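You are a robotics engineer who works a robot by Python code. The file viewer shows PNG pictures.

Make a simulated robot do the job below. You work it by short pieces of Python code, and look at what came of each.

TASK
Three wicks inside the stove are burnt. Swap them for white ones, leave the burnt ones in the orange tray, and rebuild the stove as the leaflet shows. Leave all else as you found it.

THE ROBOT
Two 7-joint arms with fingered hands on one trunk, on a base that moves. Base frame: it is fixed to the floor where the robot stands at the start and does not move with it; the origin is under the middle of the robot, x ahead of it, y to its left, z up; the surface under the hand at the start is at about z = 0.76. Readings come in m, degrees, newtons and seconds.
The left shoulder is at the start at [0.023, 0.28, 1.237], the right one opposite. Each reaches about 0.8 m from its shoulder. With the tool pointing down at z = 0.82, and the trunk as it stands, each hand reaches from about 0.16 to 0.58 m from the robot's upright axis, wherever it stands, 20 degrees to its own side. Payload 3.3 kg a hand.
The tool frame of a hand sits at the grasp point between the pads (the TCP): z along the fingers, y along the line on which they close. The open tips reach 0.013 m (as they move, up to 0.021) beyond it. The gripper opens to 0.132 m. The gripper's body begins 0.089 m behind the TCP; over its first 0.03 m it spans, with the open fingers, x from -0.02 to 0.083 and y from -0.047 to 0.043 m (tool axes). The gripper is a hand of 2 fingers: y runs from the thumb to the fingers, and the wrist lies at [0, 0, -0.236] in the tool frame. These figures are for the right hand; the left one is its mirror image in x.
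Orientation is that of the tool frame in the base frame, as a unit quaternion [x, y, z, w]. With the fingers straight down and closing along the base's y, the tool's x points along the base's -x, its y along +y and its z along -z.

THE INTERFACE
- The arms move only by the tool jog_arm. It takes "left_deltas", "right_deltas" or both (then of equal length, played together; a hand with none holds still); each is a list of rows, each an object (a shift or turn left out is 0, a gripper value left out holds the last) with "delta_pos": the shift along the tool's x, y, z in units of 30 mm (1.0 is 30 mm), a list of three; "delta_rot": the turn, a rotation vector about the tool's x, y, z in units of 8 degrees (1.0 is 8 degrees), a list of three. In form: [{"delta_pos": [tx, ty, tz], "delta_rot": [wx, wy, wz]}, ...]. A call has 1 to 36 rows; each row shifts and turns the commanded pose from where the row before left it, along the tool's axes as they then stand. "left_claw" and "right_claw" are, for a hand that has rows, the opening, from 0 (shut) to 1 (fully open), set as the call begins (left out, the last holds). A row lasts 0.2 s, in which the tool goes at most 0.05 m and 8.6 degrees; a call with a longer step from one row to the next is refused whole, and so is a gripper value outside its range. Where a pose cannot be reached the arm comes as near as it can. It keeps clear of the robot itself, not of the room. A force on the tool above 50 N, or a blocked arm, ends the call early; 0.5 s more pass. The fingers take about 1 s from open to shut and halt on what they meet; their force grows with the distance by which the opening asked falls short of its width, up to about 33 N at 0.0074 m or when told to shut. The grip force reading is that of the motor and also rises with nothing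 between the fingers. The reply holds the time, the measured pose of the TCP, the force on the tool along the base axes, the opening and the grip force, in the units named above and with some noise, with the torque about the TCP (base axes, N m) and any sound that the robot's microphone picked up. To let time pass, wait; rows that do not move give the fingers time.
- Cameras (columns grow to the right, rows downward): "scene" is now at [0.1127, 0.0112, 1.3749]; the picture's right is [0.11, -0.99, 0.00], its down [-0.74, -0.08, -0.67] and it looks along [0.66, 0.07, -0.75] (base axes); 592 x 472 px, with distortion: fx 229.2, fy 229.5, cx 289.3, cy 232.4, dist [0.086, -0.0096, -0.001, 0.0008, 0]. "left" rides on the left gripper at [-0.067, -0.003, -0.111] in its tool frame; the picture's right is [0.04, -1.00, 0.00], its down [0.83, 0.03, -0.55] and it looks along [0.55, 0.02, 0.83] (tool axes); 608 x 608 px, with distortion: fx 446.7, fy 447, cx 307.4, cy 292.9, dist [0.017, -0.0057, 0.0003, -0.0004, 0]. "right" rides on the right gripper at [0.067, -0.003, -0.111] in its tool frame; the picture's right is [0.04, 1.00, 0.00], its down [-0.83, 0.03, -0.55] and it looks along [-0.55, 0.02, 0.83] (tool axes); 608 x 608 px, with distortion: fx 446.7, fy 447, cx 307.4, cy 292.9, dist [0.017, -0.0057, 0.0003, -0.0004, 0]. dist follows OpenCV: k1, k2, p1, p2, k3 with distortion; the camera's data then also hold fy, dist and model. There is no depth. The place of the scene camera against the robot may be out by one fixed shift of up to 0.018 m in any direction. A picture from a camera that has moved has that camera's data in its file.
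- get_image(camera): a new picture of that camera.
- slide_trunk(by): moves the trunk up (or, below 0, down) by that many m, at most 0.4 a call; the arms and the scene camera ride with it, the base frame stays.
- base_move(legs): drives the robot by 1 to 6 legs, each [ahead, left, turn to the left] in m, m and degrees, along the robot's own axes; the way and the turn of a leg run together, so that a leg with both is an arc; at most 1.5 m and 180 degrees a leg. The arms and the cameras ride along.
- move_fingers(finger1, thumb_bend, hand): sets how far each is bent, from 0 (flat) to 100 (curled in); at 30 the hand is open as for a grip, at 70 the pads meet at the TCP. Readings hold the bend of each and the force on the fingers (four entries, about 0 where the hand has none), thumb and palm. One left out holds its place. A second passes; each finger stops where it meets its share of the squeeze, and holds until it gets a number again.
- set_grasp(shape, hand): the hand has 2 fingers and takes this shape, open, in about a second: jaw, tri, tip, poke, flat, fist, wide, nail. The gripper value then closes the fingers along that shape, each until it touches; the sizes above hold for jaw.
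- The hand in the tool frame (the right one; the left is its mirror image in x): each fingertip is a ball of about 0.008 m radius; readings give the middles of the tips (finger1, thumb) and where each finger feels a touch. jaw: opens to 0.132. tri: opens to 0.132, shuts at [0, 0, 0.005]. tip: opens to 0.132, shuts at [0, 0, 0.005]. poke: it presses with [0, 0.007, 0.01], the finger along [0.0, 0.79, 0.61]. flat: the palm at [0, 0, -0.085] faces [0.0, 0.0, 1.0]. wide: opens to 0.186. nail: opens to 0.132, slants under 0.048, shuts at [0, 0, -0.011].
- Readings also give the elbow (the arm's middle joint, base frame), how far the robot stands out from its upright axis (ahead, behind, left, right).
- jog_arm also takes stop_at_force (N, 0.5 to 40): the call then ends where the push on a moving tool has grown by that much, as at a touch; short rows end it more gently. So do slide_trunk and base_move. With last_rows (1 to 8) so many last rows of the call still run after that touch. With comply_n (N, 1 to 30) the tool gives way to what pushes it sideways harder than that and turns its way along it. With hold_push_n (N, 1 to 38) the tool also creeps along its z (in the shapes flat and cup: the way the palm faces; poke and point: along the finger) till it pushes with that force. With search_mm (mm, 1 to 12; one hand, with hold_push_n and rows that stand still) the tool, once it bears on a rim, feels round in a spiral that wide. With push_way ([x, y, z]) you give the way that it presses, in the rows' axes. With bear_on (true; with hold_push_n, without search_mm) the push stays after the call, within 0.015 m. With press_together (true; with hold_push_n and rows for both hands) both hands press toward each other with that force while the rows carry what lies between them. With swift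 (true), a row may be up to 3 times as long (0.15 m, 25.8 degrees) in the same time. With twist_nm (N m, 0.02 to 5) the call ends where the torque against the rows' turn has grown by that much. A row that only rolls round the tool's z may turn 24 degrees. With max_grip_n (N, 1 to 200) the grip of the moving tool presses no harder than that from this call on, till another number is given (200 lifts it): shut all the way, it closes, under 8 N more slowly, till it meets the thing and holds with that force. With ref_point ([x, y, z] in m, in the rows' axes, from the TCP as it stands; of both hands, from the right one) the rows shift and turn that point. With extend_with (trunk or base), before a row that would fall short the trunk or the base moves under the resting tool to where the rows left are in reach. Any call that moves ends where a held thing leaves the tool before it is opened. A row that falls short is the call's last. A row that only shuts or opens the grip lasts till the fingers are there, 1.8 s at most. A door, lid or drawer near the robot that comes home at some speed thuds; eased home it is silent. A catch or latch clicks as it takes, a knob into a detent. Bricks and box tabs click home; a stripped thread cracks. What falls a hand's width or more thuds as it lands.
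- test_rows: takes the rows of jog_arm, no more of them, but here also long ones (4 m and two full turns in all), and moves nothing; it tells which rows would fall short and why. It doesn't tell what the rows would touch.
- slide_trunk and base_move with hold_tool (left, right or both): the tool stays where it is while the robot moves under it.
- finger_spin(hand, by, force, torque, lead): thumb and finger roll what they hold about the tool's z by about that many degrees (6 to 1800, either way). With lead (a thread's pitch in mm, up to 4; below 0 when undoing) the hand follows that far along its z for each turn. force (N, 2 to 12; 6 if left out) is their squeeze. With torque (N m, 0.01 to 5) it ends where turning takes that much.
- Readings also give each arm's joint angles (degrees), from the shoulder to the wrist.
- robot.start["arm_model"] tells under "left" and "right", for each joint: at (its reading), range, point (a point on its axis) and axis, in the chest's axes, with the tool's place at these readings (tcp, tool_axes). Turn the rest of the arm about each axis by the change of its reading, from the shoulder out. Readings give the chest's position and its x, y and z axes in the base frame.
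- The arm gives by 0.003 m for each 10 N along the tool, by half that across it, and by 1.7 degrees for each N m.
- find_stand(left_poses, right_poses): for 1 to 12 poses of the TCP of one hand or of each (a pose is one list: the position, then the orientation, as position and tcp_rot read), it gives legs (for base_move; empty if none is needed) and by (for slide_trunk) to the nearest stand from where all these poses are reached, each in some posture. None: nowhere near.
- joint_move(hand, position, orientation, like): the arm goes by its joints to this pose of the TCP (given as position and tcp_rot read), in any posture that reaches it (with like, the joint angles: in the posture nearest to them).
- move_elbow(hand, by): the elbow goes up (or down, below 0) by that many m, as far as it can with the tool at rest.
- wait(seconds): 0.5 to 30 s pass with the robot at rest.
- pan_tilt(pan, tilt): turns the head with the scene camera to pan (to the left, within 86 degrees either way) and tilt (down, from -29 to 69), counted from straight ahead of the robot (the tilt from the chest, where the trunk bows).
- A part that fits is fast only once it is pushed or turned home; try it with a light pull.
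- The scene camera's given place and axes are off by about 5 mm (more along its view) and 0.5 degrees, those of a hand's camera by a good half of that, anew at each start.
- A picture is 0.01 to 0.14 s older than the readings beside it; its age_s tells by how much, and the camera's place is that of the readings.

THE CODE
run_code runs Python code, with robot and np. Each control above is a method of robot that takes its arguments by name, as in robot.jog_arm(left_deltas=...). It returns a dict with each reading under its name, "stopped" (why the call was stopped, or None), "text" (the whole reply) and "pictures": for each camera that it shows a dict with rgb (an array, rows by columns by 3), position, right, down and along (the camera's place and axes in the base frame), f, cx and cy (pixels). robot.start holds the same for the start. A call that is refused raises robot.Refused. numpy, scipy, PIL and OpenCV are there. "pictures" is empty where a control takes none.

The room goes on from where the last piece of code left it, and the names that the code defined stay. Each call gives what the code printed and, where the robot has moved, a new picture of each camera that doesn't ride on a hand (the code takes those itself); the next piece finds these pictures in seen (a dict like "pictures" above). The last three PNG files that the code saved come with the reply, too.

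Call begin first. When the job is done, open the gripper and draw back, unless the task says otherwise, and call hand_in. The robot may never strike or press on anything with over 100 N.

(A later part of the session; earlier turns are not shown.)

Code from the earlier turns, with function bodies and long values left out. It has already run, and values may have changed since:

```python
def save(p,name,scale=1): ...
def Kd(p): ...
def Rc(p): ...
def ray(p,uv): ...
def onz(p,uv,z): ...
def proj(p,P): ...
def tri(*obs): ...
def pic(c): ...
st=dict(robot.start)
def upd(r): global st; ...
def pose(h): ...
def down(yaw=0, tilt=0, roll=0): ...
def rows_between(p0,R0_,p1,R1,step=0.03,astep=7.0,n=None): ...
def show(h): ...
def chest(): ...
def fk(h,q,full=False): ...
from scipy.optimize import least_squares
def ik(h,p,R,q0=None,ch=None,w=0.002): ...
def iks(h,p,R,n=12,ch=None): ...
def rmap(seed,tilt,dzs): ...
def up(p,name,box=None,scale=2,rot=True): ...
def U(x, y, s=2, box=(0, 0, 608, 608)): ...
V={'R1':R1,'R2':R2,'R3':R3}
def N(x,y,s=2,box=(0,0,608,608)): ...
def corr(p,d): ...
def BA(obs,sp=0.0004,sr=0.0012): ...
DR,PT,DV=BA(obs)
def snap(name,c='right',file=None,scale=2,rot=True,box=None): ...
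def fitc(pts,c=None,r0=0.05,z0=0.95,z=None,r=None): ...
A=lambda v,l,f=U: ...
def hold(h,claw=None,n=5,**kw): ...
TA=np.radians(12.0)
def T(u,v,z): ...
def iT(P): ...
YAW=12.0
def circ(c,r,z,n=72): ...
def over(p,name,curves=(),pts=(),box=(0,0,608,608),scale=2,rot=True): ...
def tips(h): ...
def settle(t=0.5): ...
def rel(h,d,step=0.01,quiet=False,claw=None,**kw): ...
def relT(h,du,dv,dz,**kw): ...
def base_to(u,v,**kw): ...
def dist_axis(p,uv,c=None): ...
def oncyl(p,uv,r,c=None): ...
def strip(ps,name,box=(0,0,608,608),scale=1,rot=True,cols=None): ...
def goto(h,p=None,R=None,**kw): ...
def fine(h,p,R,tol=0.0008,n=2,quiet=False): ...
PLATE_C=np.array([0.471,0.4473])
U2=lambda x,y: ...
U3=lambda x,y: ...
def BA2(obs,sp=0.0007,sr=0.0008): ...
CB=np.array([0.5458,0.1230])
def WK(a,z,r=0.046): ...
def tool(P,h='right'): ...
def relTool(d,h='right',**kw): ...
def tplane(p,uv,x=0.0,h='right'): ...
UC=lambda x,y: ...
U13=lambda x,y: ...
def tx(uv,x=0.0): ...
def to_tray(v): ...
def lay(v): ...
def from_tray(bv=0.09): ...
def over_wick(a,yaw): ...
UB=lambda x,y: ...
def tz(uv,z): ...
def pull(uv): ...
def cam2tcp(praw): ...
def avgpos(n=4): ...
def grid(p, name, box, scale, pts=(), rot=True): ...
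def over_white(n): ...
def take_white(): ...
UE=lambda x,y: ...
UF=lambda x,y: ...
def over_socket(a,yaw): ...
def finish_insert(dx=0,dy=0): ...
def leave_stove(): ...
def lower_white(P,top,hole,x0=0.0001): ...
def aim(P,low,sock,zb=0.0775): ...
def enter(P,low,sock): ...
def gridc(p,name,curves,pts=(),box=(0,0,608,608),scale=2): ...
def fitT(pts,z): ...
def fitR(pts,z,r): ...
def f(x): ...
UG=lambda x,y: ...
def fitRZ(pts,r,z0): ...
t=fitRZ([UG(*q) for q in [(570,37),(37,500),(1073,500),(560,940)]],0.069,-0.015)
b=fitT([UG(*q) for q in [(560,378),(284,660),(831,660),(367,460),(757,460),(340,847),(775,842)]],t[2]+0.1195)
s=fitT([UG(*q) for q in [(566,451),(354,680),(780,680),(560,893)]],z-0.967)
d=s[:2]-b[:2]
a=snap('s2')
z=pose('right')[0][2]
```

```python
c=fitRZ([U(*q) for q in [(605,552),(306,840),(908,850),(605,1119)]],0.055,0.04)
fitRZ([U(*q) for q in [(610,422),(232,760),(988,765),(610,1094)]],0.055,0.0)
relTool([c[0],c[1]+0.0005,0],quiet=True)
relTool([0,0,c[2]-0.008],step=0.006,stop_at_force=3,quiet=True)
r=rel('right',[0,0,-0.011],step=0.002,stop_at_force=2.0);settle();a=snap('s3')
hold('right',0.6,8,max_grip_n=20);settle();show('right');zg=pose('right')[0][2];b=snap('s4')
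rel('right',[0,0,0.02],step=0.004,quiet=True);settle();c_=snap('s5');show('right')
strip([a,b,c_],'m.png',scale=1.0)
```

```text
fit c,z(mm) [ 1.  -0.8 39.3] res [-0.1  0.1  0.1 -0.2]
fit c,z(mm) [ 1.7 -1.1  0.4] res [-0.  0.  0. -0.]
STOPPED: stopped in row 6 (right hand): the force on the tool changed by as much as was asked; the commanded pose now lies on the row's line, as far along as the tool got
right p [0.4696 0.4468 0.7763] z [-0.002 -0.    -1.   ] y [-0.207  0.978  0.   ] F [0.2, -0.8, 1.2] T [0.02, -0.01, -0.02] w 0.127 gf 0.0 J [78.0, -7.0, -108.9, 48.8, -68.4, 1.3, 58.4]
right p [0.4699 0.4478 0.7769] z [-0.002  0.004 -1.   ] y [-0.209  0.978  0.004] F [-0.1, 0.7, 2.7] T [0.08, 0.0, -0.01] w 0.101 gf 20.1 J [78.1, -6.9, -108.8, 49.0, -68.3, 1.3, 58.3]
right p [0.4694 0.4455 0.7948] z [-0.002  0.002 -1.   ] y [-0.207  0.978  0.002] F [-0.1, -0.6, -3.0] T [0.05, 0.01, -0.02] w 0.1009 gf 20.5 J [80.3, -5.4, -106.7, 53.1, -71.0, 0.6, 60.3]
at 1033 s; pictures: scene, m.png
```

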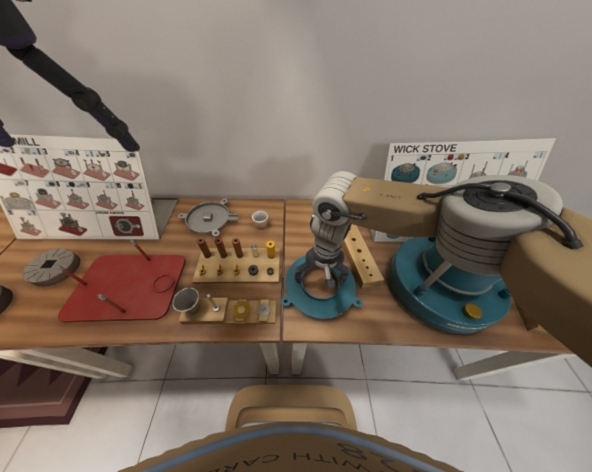

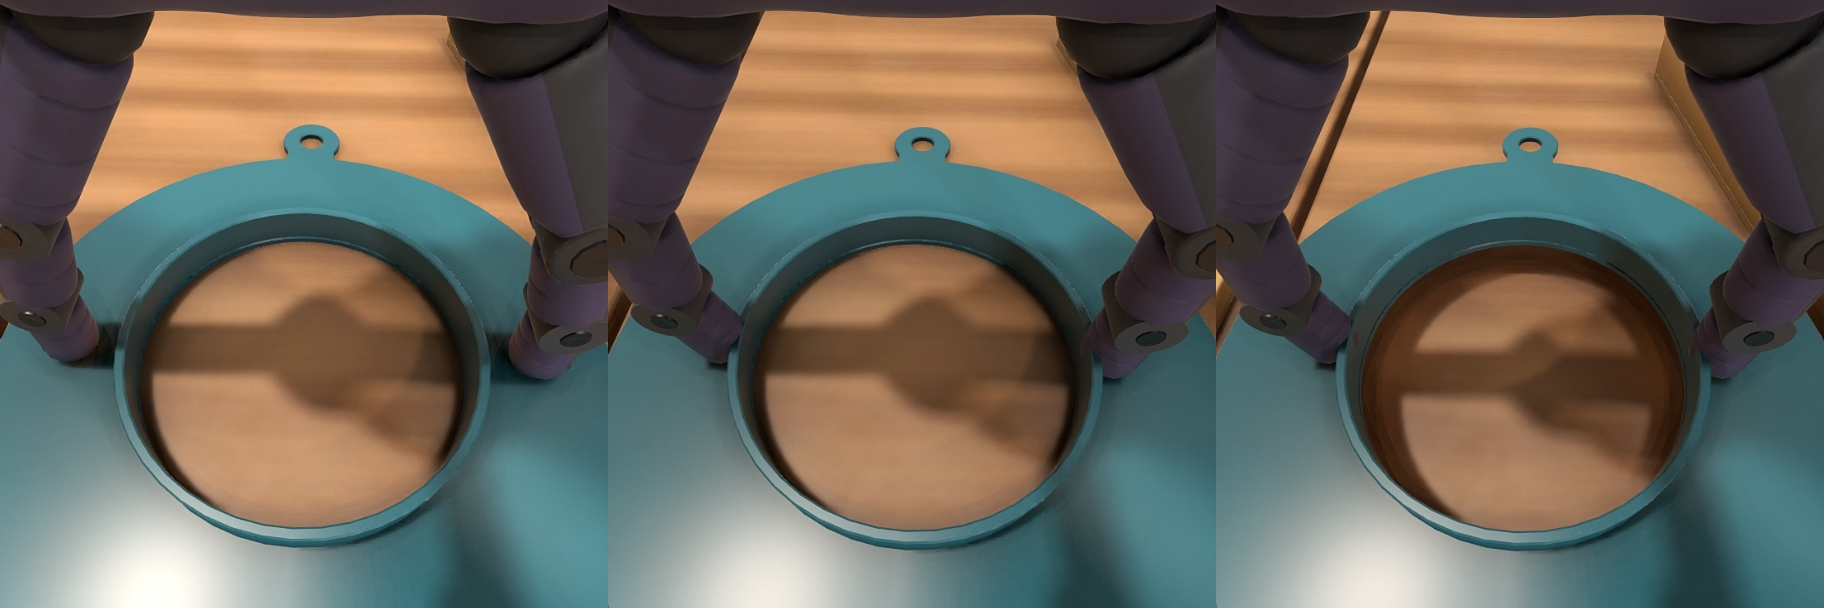

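```python
rel('right',[0,0,0.11],step=0.012,quiet=True)
upd(robot.slide_trunk(by=0.10))
goto('right',[*PLATE_C,1.06],down(YAW),step=0.012,quiet=True)
goto('right',[*CB,1.06],down(YAW),step=0.012,quiet=True)
goto('right',[*CB,1.034],down(YAW),step=0.005,stop_at_force=3);settle();a=snap('s6');z=avgpos(2)[2]
up(a,'c0.png');up(a,'c1.png',box=(240,400,350,510),scale=8)
```

```text
right p [0.5446 0.1241 1.0354] z [ 0.003  0.006 -1.   ] y [-0.207  0.978  0.006] F [0.2, -1.0, -2.9] T [-0.04, 0.0, -0.04] w 0.1008 gf 20.1 J [111.8, 44.0, -126.9, 83.4, -69.7, 17.4, 37.9]
avg [0.5441 0.1241 1.0348] sd mm [0.46 0.13 0.36]
at 1050 s; pictures: scene, c0.png, c1.png
```

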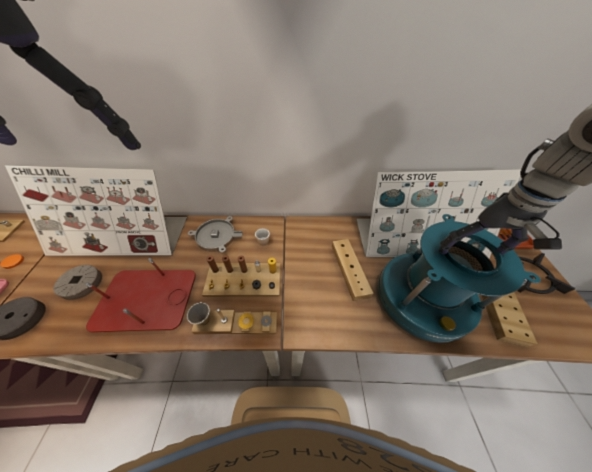

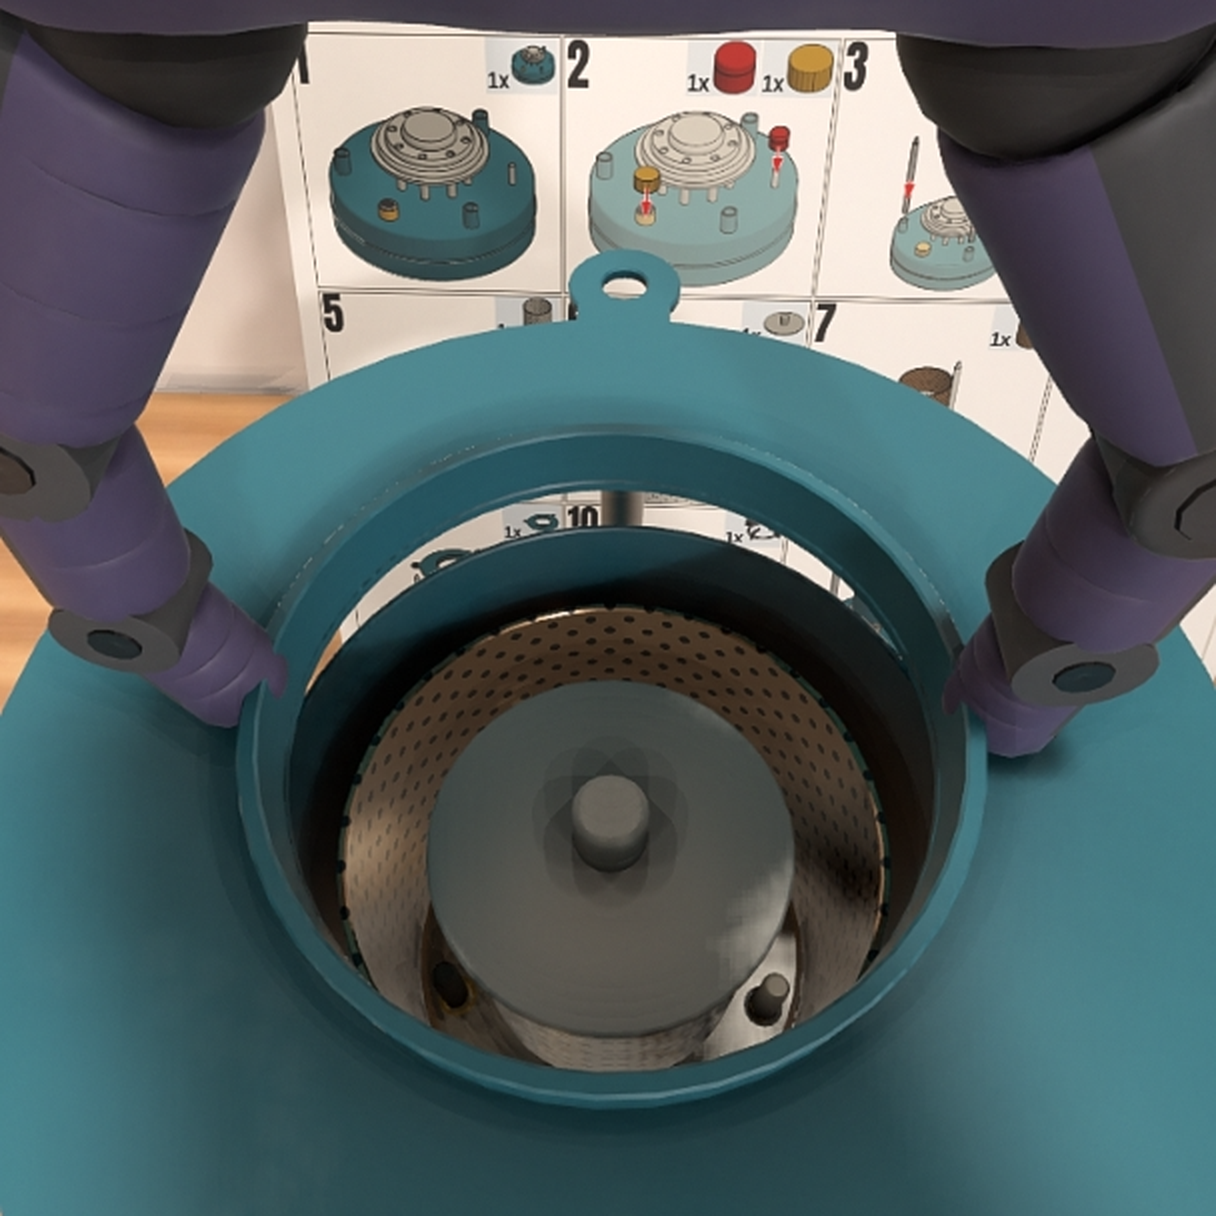

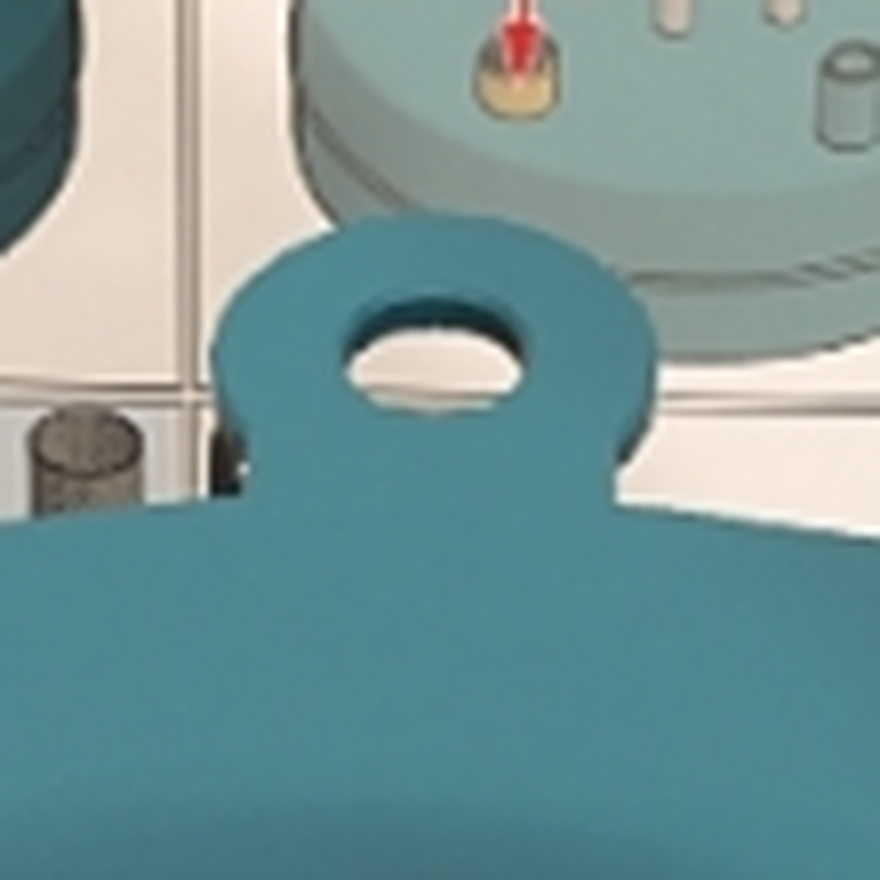

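```python
c=fitRZ([U(*q) for q in [(610,428),(236,765),(987,775),(608,1098)]],0.055,0.0)
s=fitT([U(*q) for q in [(610,682),(427,865),(794,870),(610,1034)]],z-0.9626)
print('knob',tz(U(611,808),z-0.9788))
ear=U(435,354,8,(240,400,350,510));print('ear',tx(ear,c[0]-0.112),'post',tx(U(622,508),s[0]-0.112))
print('ear at rest (e3)',tx(U(625,284),0.0017-0.112),'post e3',tx(U(624,250),0.0017-0.112))
print(pose('right')[1].inv().apply([0,0,-1]))
p0,R=pose('right');print([R.inv().apply(PT[k]-p0).round(4) for k in ('PB','PL','PR')])
```

```text
fit c,z(mm) [ 1.9 -1.3  1.6] res [-0.  0.  0. -0.]
fit c(mm) [-0.7 -1.6] r 39.5 res [-0.2  0.3  0.3 -0.3]
knob [-0.001  -0.0017  0.056 ]
ear [-0.1101 -0.0012  0.0118] post [-0.1127 -0.0018  0.0916]
ear at rest (e3) [-0.1103 -0.0013  0.0119] post e3 [-0.1103 -0.001   0.0033]
[ 0.0046 -0.0055  1.    ]
[array([-0.1131, -0.0013,  0.0311]), array([0.0548, 0.0957, 0.0311]), array([ 0.0546, -0.0981,  0.0299])]
at 1050 s; pictures: none, as the robot has not moved
```

```python
relTool([-0.0028,-0.0001,0],quiet=True)
r=rel('right',[0,0,-(z-1.0155)],step=0.002,stop_at_force=2.5);settle();a=snap('s7');show('right')
up(a,'c1.png',box=(240,400,350,510),scale=8)
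s_=pic('scene');cc=proj(s_,[*CB,1.0])[0];up(s_,'c0.png',box=(int(cc[0]-70),int(cc[1]-50),int(cc[0]+70),int(cc[1]+60)),scale=7,rot=False)
```

```text
right p [0.5482 0.1256 1.0143] z [ 0.003  0.006 -1.   ] y [-0.207  0.978  0.006] F [-0.4, -0.1, -3.8] T [0.03, -0.02, 0.02] w 0.1008 gf 20.3 J [108.7, 43.3, -126.8, 81.5, -67.5, 16.4, 37.4]
right p [0.5481 0.1257 1.0144] z [ 0.003  0.006 -1.   ] y [-0.207  0.978  0.006] F [-0.4, 0.1, -3.1] T [0.01, 0.02, 0.02] w 0.1008 gf 20.3 J [108.7, 43.3, -126.8, 81.6, -67.6, 16.4, 37.5]
at 1053 s; pictures: scene, c1.png, c0.png
```

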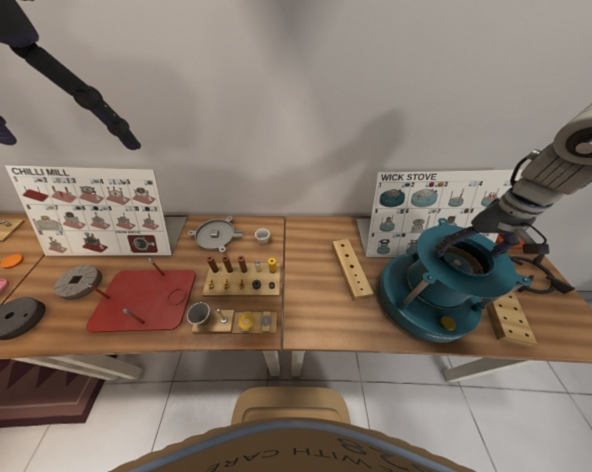

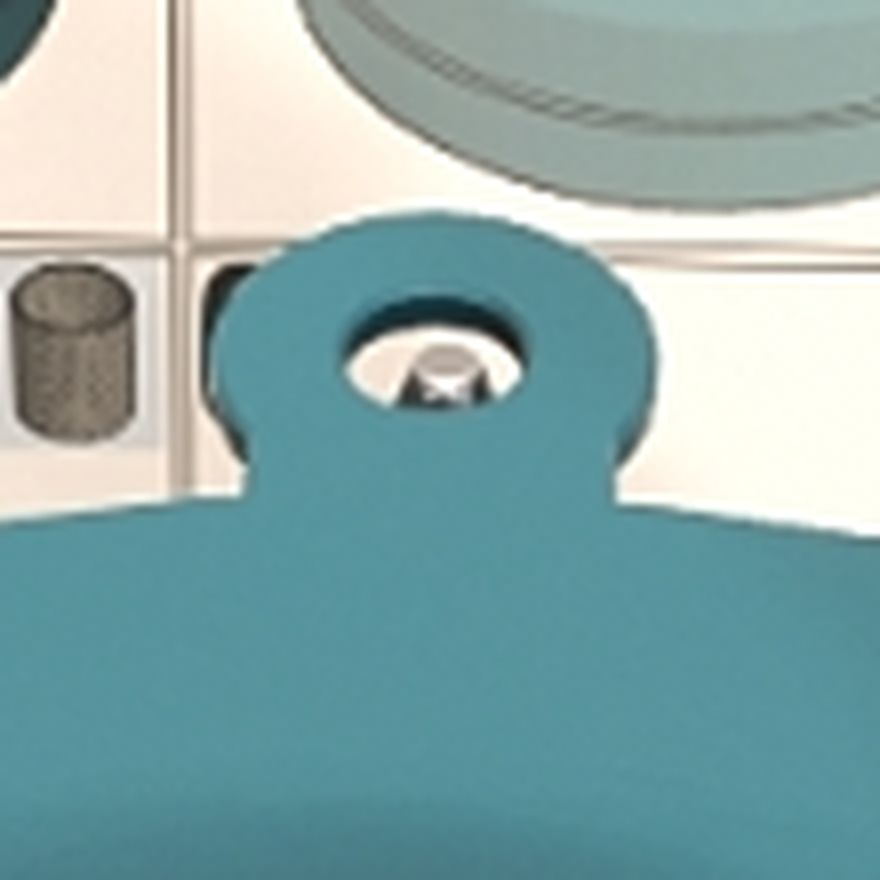

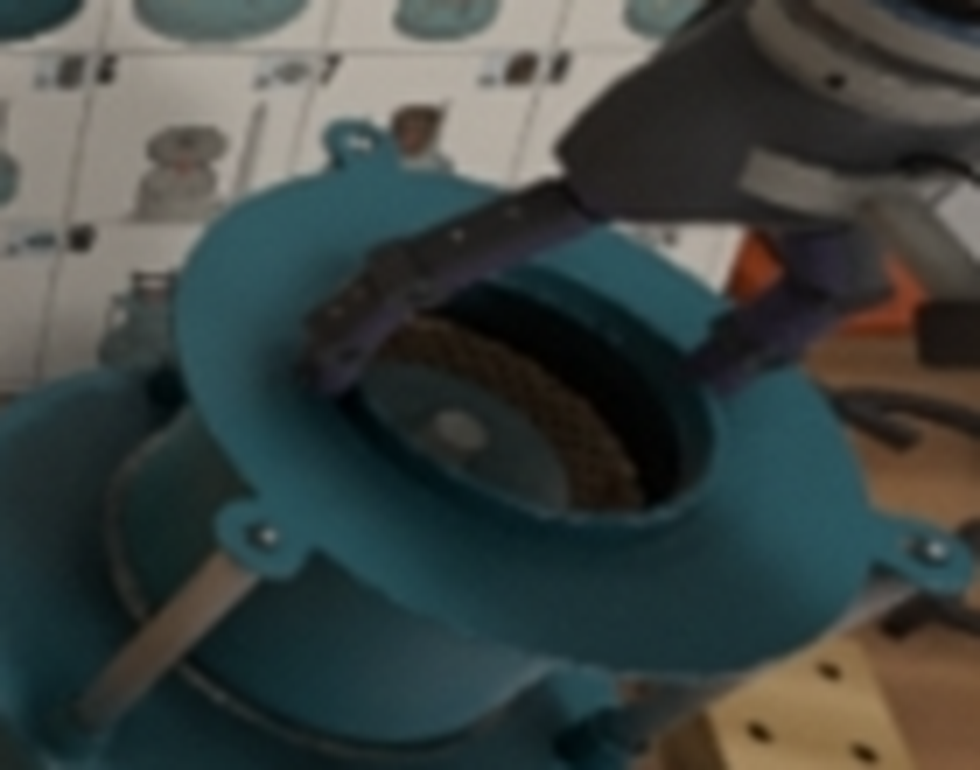

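```python
relTool([0.0008,-0.0006,0],quiet=True)
r=rel('right',[0,0,-0.012],step=0.001,stop_at_force=5);settle();show('right');a=snap('s8')
strip([V['e3'],a],'m.png',scale=1.3)
```

```text
STOPPED: stopped in row 11 (right hand): the force on the tool changed by as much as was asked; the commanded pose now lies on the row's line, as far along as the tool got
right p [0.5471 0.1251 1.0089] z [ 0.003  0.006 -1.   ] y [-0.207  0.978  0.006] F [0.4, -0.5, -2.3] T [0.04, 0.02, 0.04] w 0.0999 gf 20.0 J [107.6, 43.4, -126.7, 81.3, -66.9, 15.9, 37.3]
right p [0.5469 0.125  1.0088] z [ 0.003  0.006 -1.   ] y [-0.207  0.978  0.006] F [0.3, 0.4, -1.7] T [0.03, -0.03, -0.01] w 0.0998 gf 19.8 J [107.6, 43.4, -126.7, 81.4, -66.8, 15.8, 37.4]
at 1057 s; pictures: scene, m.png
```

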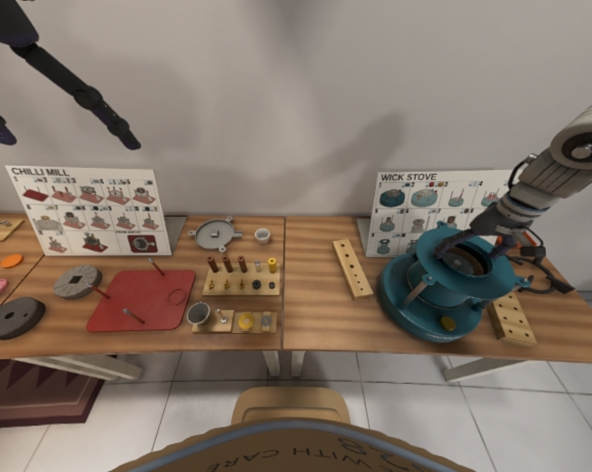

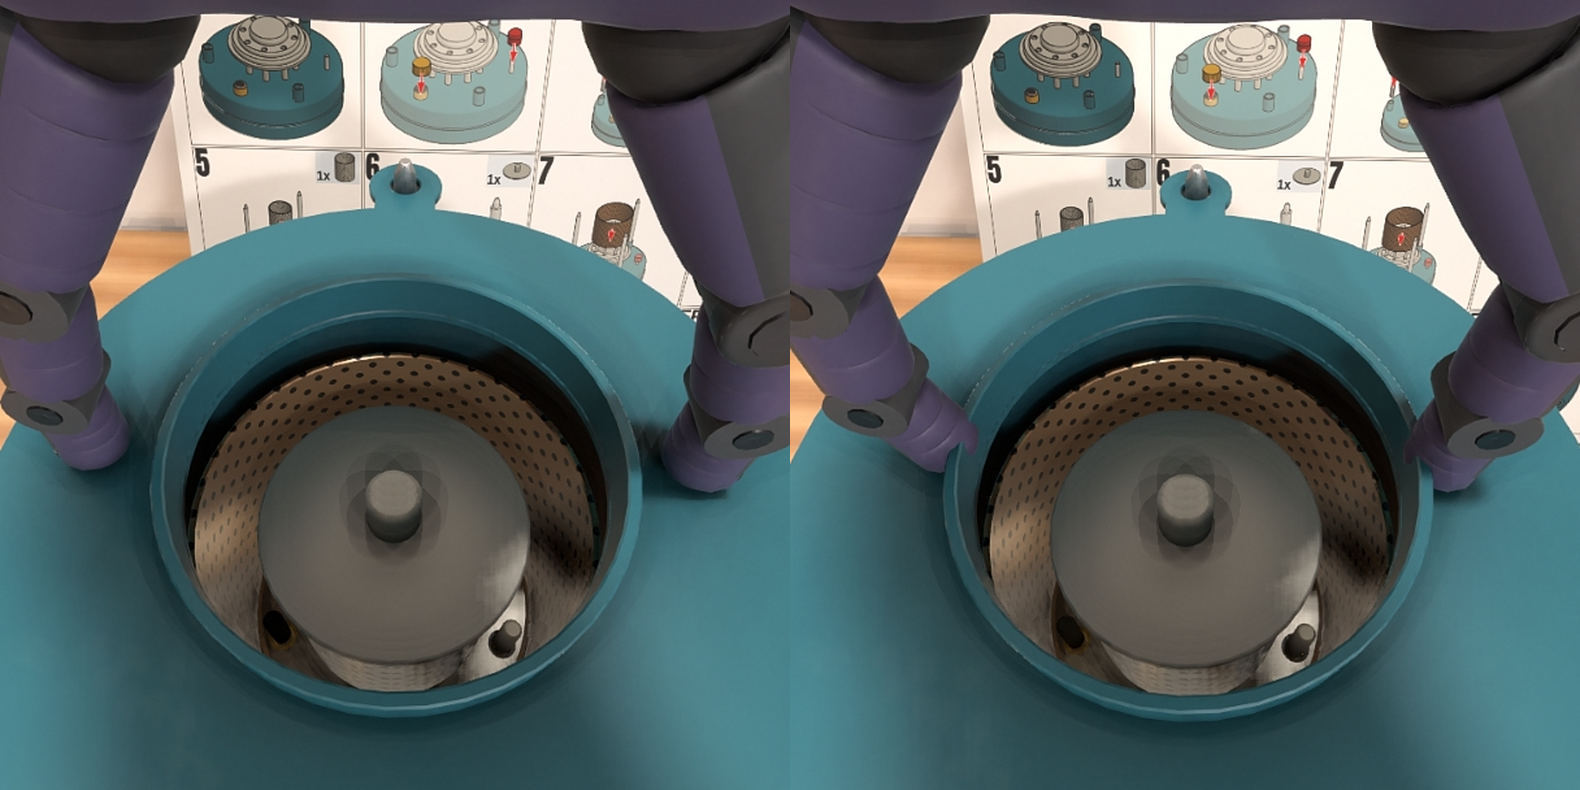

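```python
rel('right',[0,0,-0.0006],quiet=True)
hold('right',0.97,6)
rel('right',[0,0,0.09],step=0.012,quiet=True,stop_at_force=3);settle()
a=snap('s9');over(a,'c0.png',[circ(CB,0.055,1.007),circ(CB,0.1,0.994)],[PT[k] for k in ['PL','PB','PR']],scale=1.8)
goto('right',T(-0.02,0.12,1.12),down(YAW),quiet=True)
base_to(-0.435,0.02);base_to(-0.372,0.02)
upd(robot.slide_trunk(by=float(1.28-st['chest position'][2])))
GC=np.array([0.7169,-0.22]);a_=np.radians(-135)+TA
GP=GC+0.061*np.array([np.cos(a_),np.sin(a_)])
goto('right',[*GP,1.0],down(YAW-45),quiet=True,claw=0.58)
goto('right',[*GP,0.84],down(YAW-45),step=0.015,stop_at_force=3);settle()
a=snap('t1');z=avgpos(2)[2];up(a,'c1.png')
```

```text
base [-0.4315  0.0282  0.    ] 11.8
base [-0.3749  0.019   0.    ] 12.1
right p [ 0.6841 -0.2704  0.8396] z [ 0.003  0.003 -1.   ] y [0.548 0.836 0.004] F [0.6, -0.2, -0.3] T [0.03, -0.01, 0.02] w 0.0761 gf 0.2 J [88.3, 41.9, -125.8, 68.3, -53.9, 11.2, 75.8]
avg [ 0.6847 -0.271   0.8394] sd mm [0.62 0.64 0.41]
at 1084 s; pictures: scene, c0.png, c1.png
```

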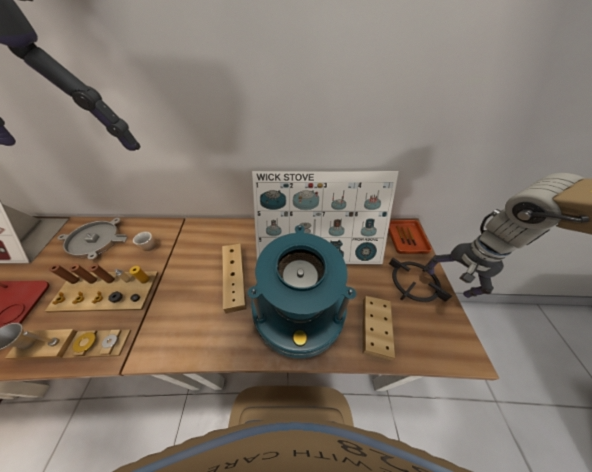

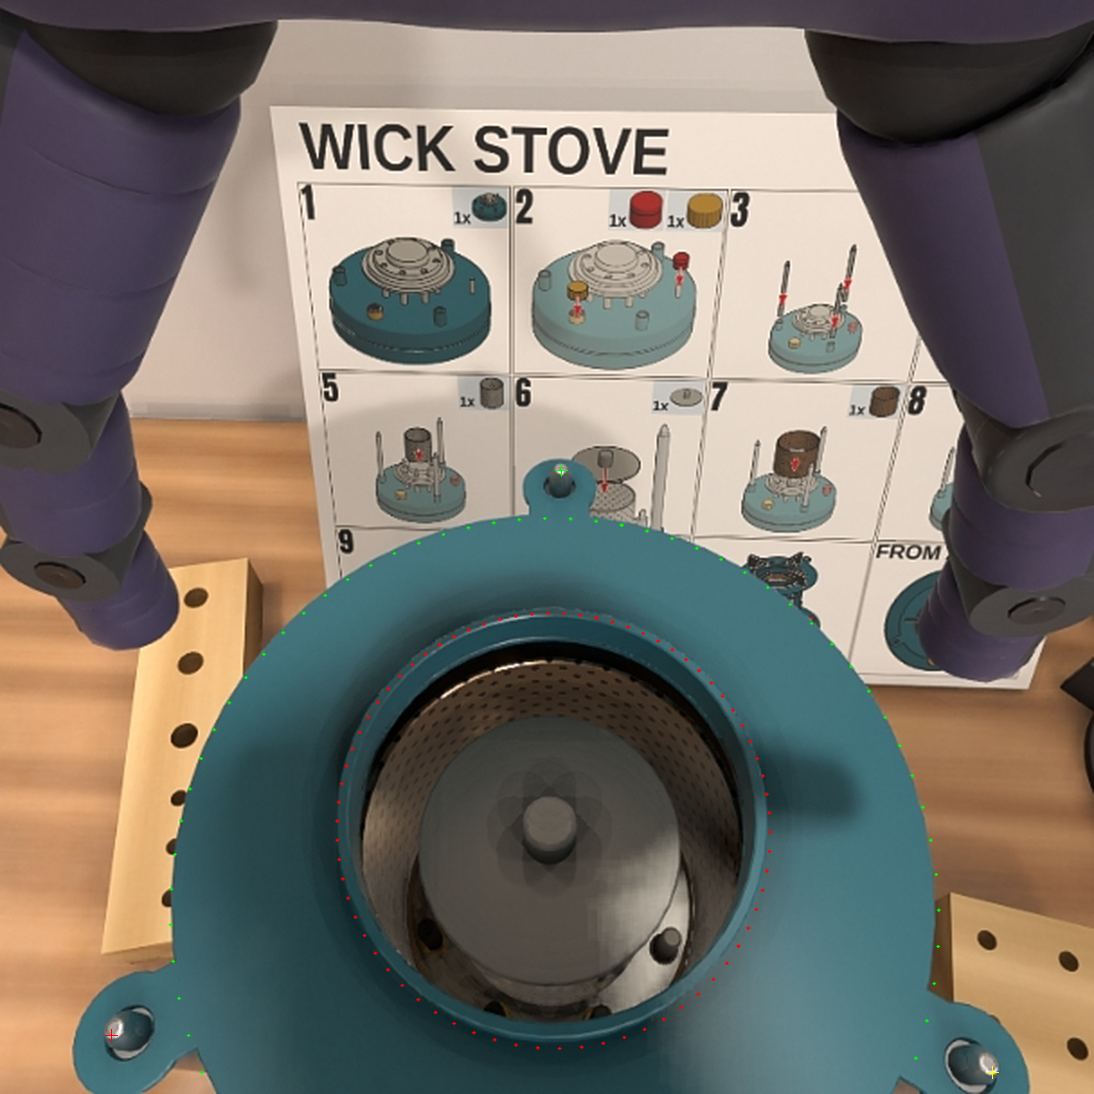

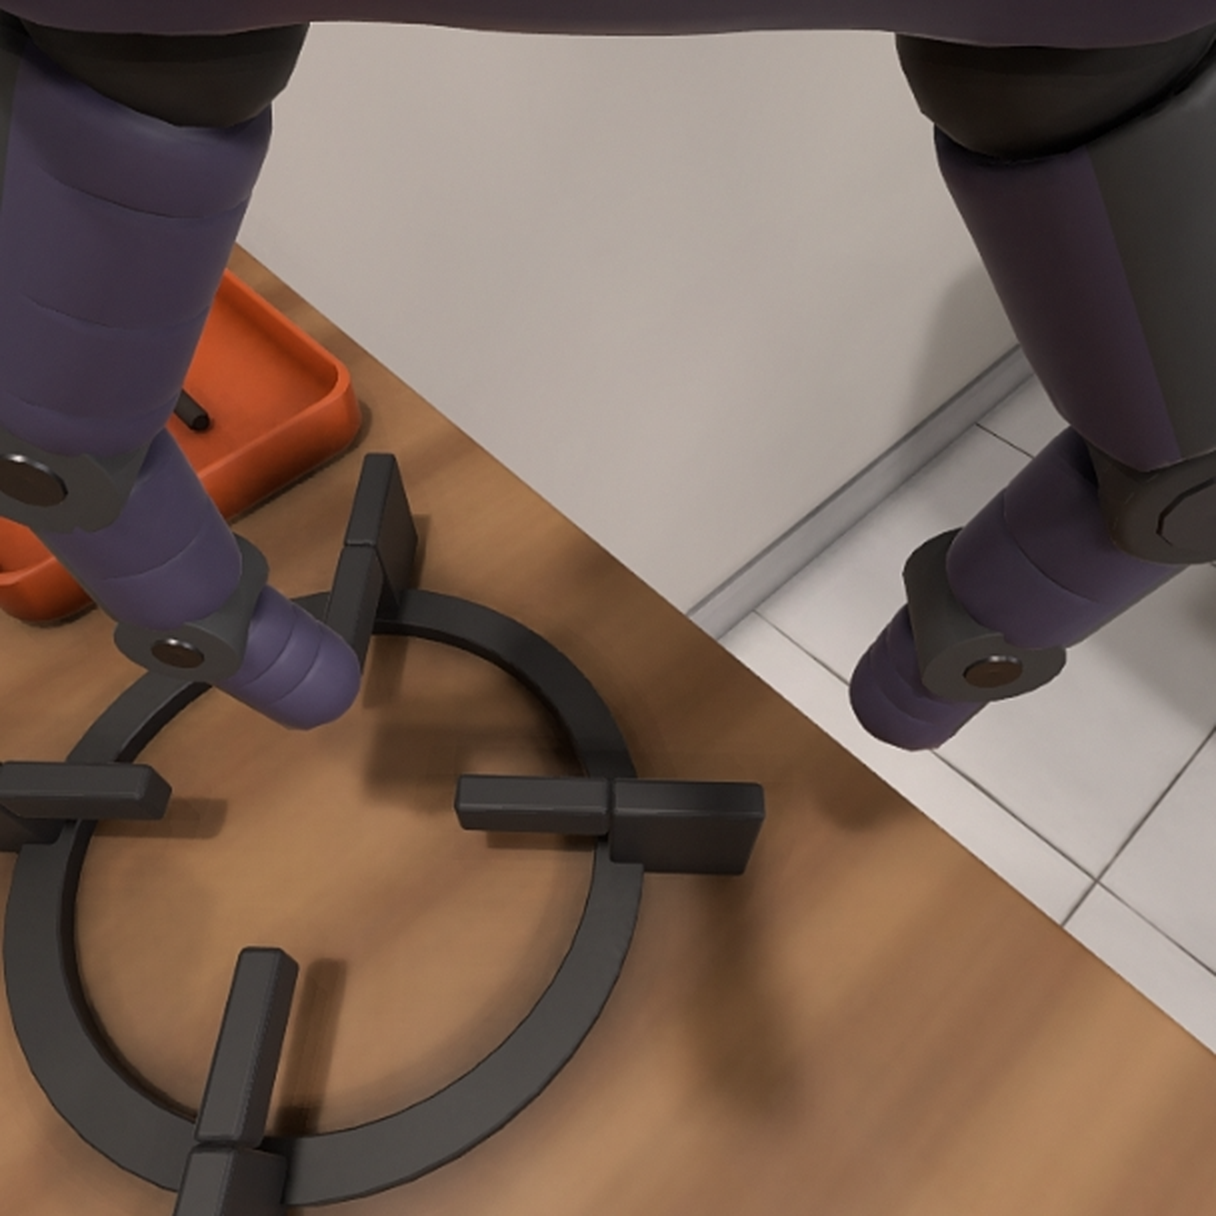

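```python
show('right')
p=snap('u0')
up(V['u0'],'u0.png',(0,0,608,608),2,True)
```

```text
right p [ 0.6841 -0.2704  0.8398] z [ 0.002  0.001 -1.   ] y [0.548 0.836 0.002] F [-0.2, 0.3, 0.2] T [-0.01, -0.03, -0.02] w 0.0761 gf 0.1 J [88.3, 42.0, -125.8, 68.4, -53.9, 11.1, 75.9]
at 1084 s; pictures: u0.png
```

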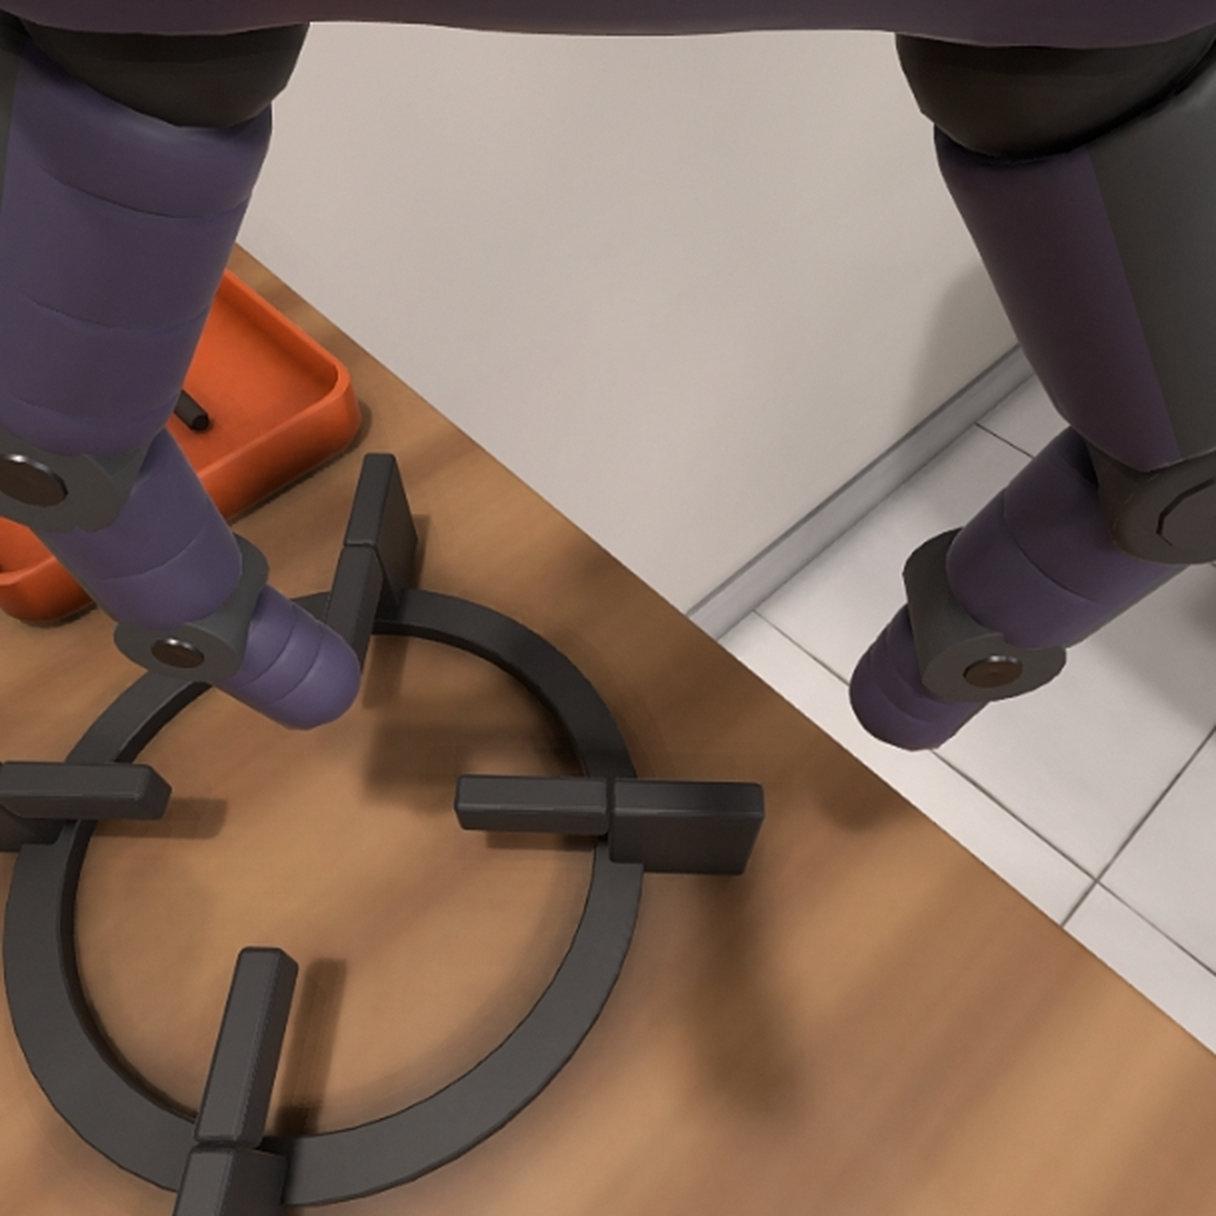

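```python
box=(200,170,400,250)
up(V['u0'],'u0z.png',box,6,True)
P,R=pose('right');z=avgpos(5)[2] if True else P[2]
print(z)
for nm,xy in dict(i1=(458,775),i2=(455,803),o1=(762,784),o2=(764,813),li1=(150,766),li2=(152,793),f1=(365,455),f2=(392,455),n1=(245,949),n2=(282,950)).items():
    print(nm,np.round(tz(U(*xy),z-0.793),4))
print(st['right_fingertips'])
```

```text
avg [ 0.6853 -0.2709  0.8395] sd mm [0.82 0.32 0.42]
0.8394776157645498
i1 [-0.0029  0.0285  0.0465]
i2 [0.0029 0.0283 0.0465]
o1 [-0.0031 -0.031   0.0465]
o2 [ 0.0029 -0.031   0.0465]
li1 [-0.0028  0.0895  0.0465]
li2 [0.0028 0.0873 0.0465]
f1 [-0.0884  0.0625  0.0465]
f2 [-0.0886  0.0558  0.0465]
n1 [0.0312 0.0617 0.0465]
n2 [0.0312 0.0552 0.0465]
[[-0.0007, 0.0456, 0.0051], [0.0002, -0.0473, 0.0043]]
at 1086 s; pictures: scene, u0z.png
```

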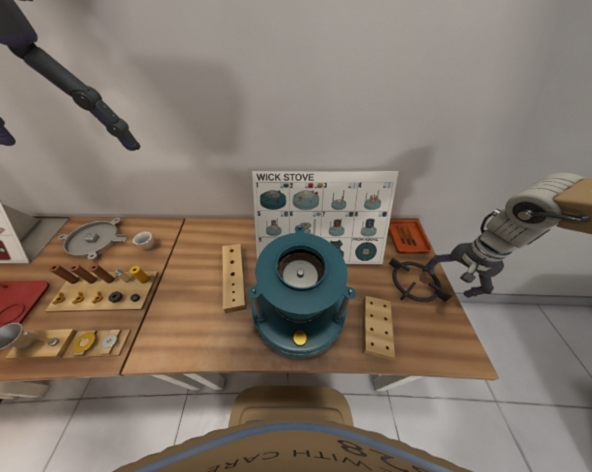

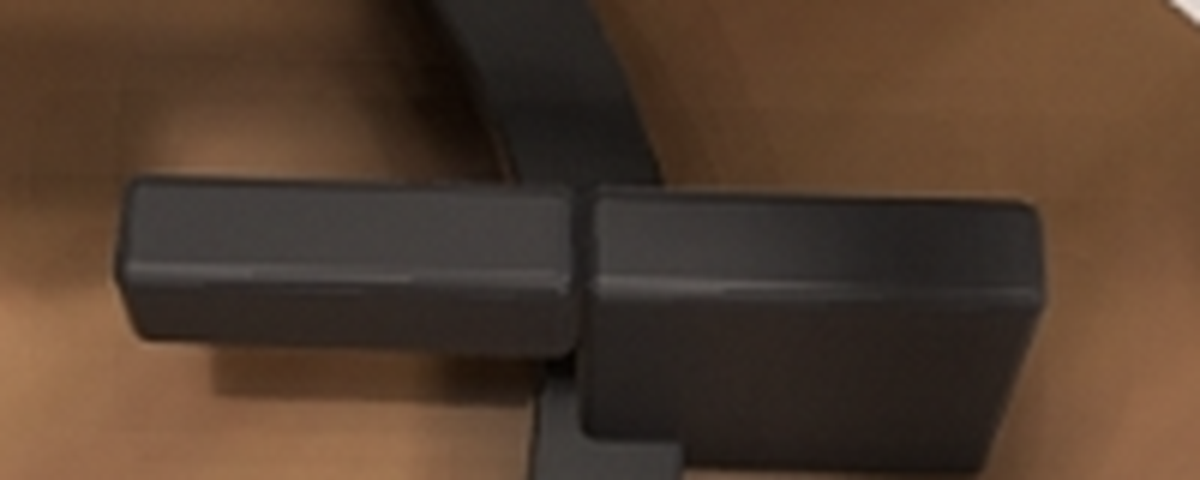

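```python
P0=np.array([0.6850,-0.2709,0.8395]);R0=down(YAW-45)
FM=P0+R0.apply([0,-0.0013,0]);FM[2]=0.779
RG=down(YAW-45,0,10.5)
PG=FM-RG.apply([0,-0.0008,0.005])
print(FM,PG)
goto('right',PG+[0,0,0.035],RG,step=0.006,astep=3)
settle(0.6)
p=snap('u1')
P,R=pose('right');P=avgpos(4)
def finmodel(FM,R0):
    c=[]
    for x in (-0.003,0.003):
        c.append([FM+R0.apply([x,y,-(h-0.019)]) for y,h in [(0.03,0.033),(-0.03,0.033),(-0.03,0),(0,0),(0,0.022),(0.03,0.022),(0.03,0.033)]])
    return [np.array(a) for a in c]
cur=[R.inv().apply(a-P) for a in finmodel(FM,R0)]
gridc(p,'u1.png',cur)
up(p,'u1b.png')
```

```text
[ 0.6843 -0.272   0.779 ] [ 0.6842 -0.2721  0.7841]
right p [ 0.6834 -0.2724  0.8192] z [ 0.097  0.146 -0.985] y [0.538 0.825 0.175] F [0.1, 0.3, 0.0] T [0.01, 0.0, 0.02] w 0.0761 gf 0.0 J [83.7, 50.4, -122.9, 72.5, -42.3, 9.5, 72.1]
avg [ 0.6839 -0.2726  0.8187] sd mm [0.46 0.21 0.49]
at 1089 s; pictures: scene, u1.png, u1b.png
```

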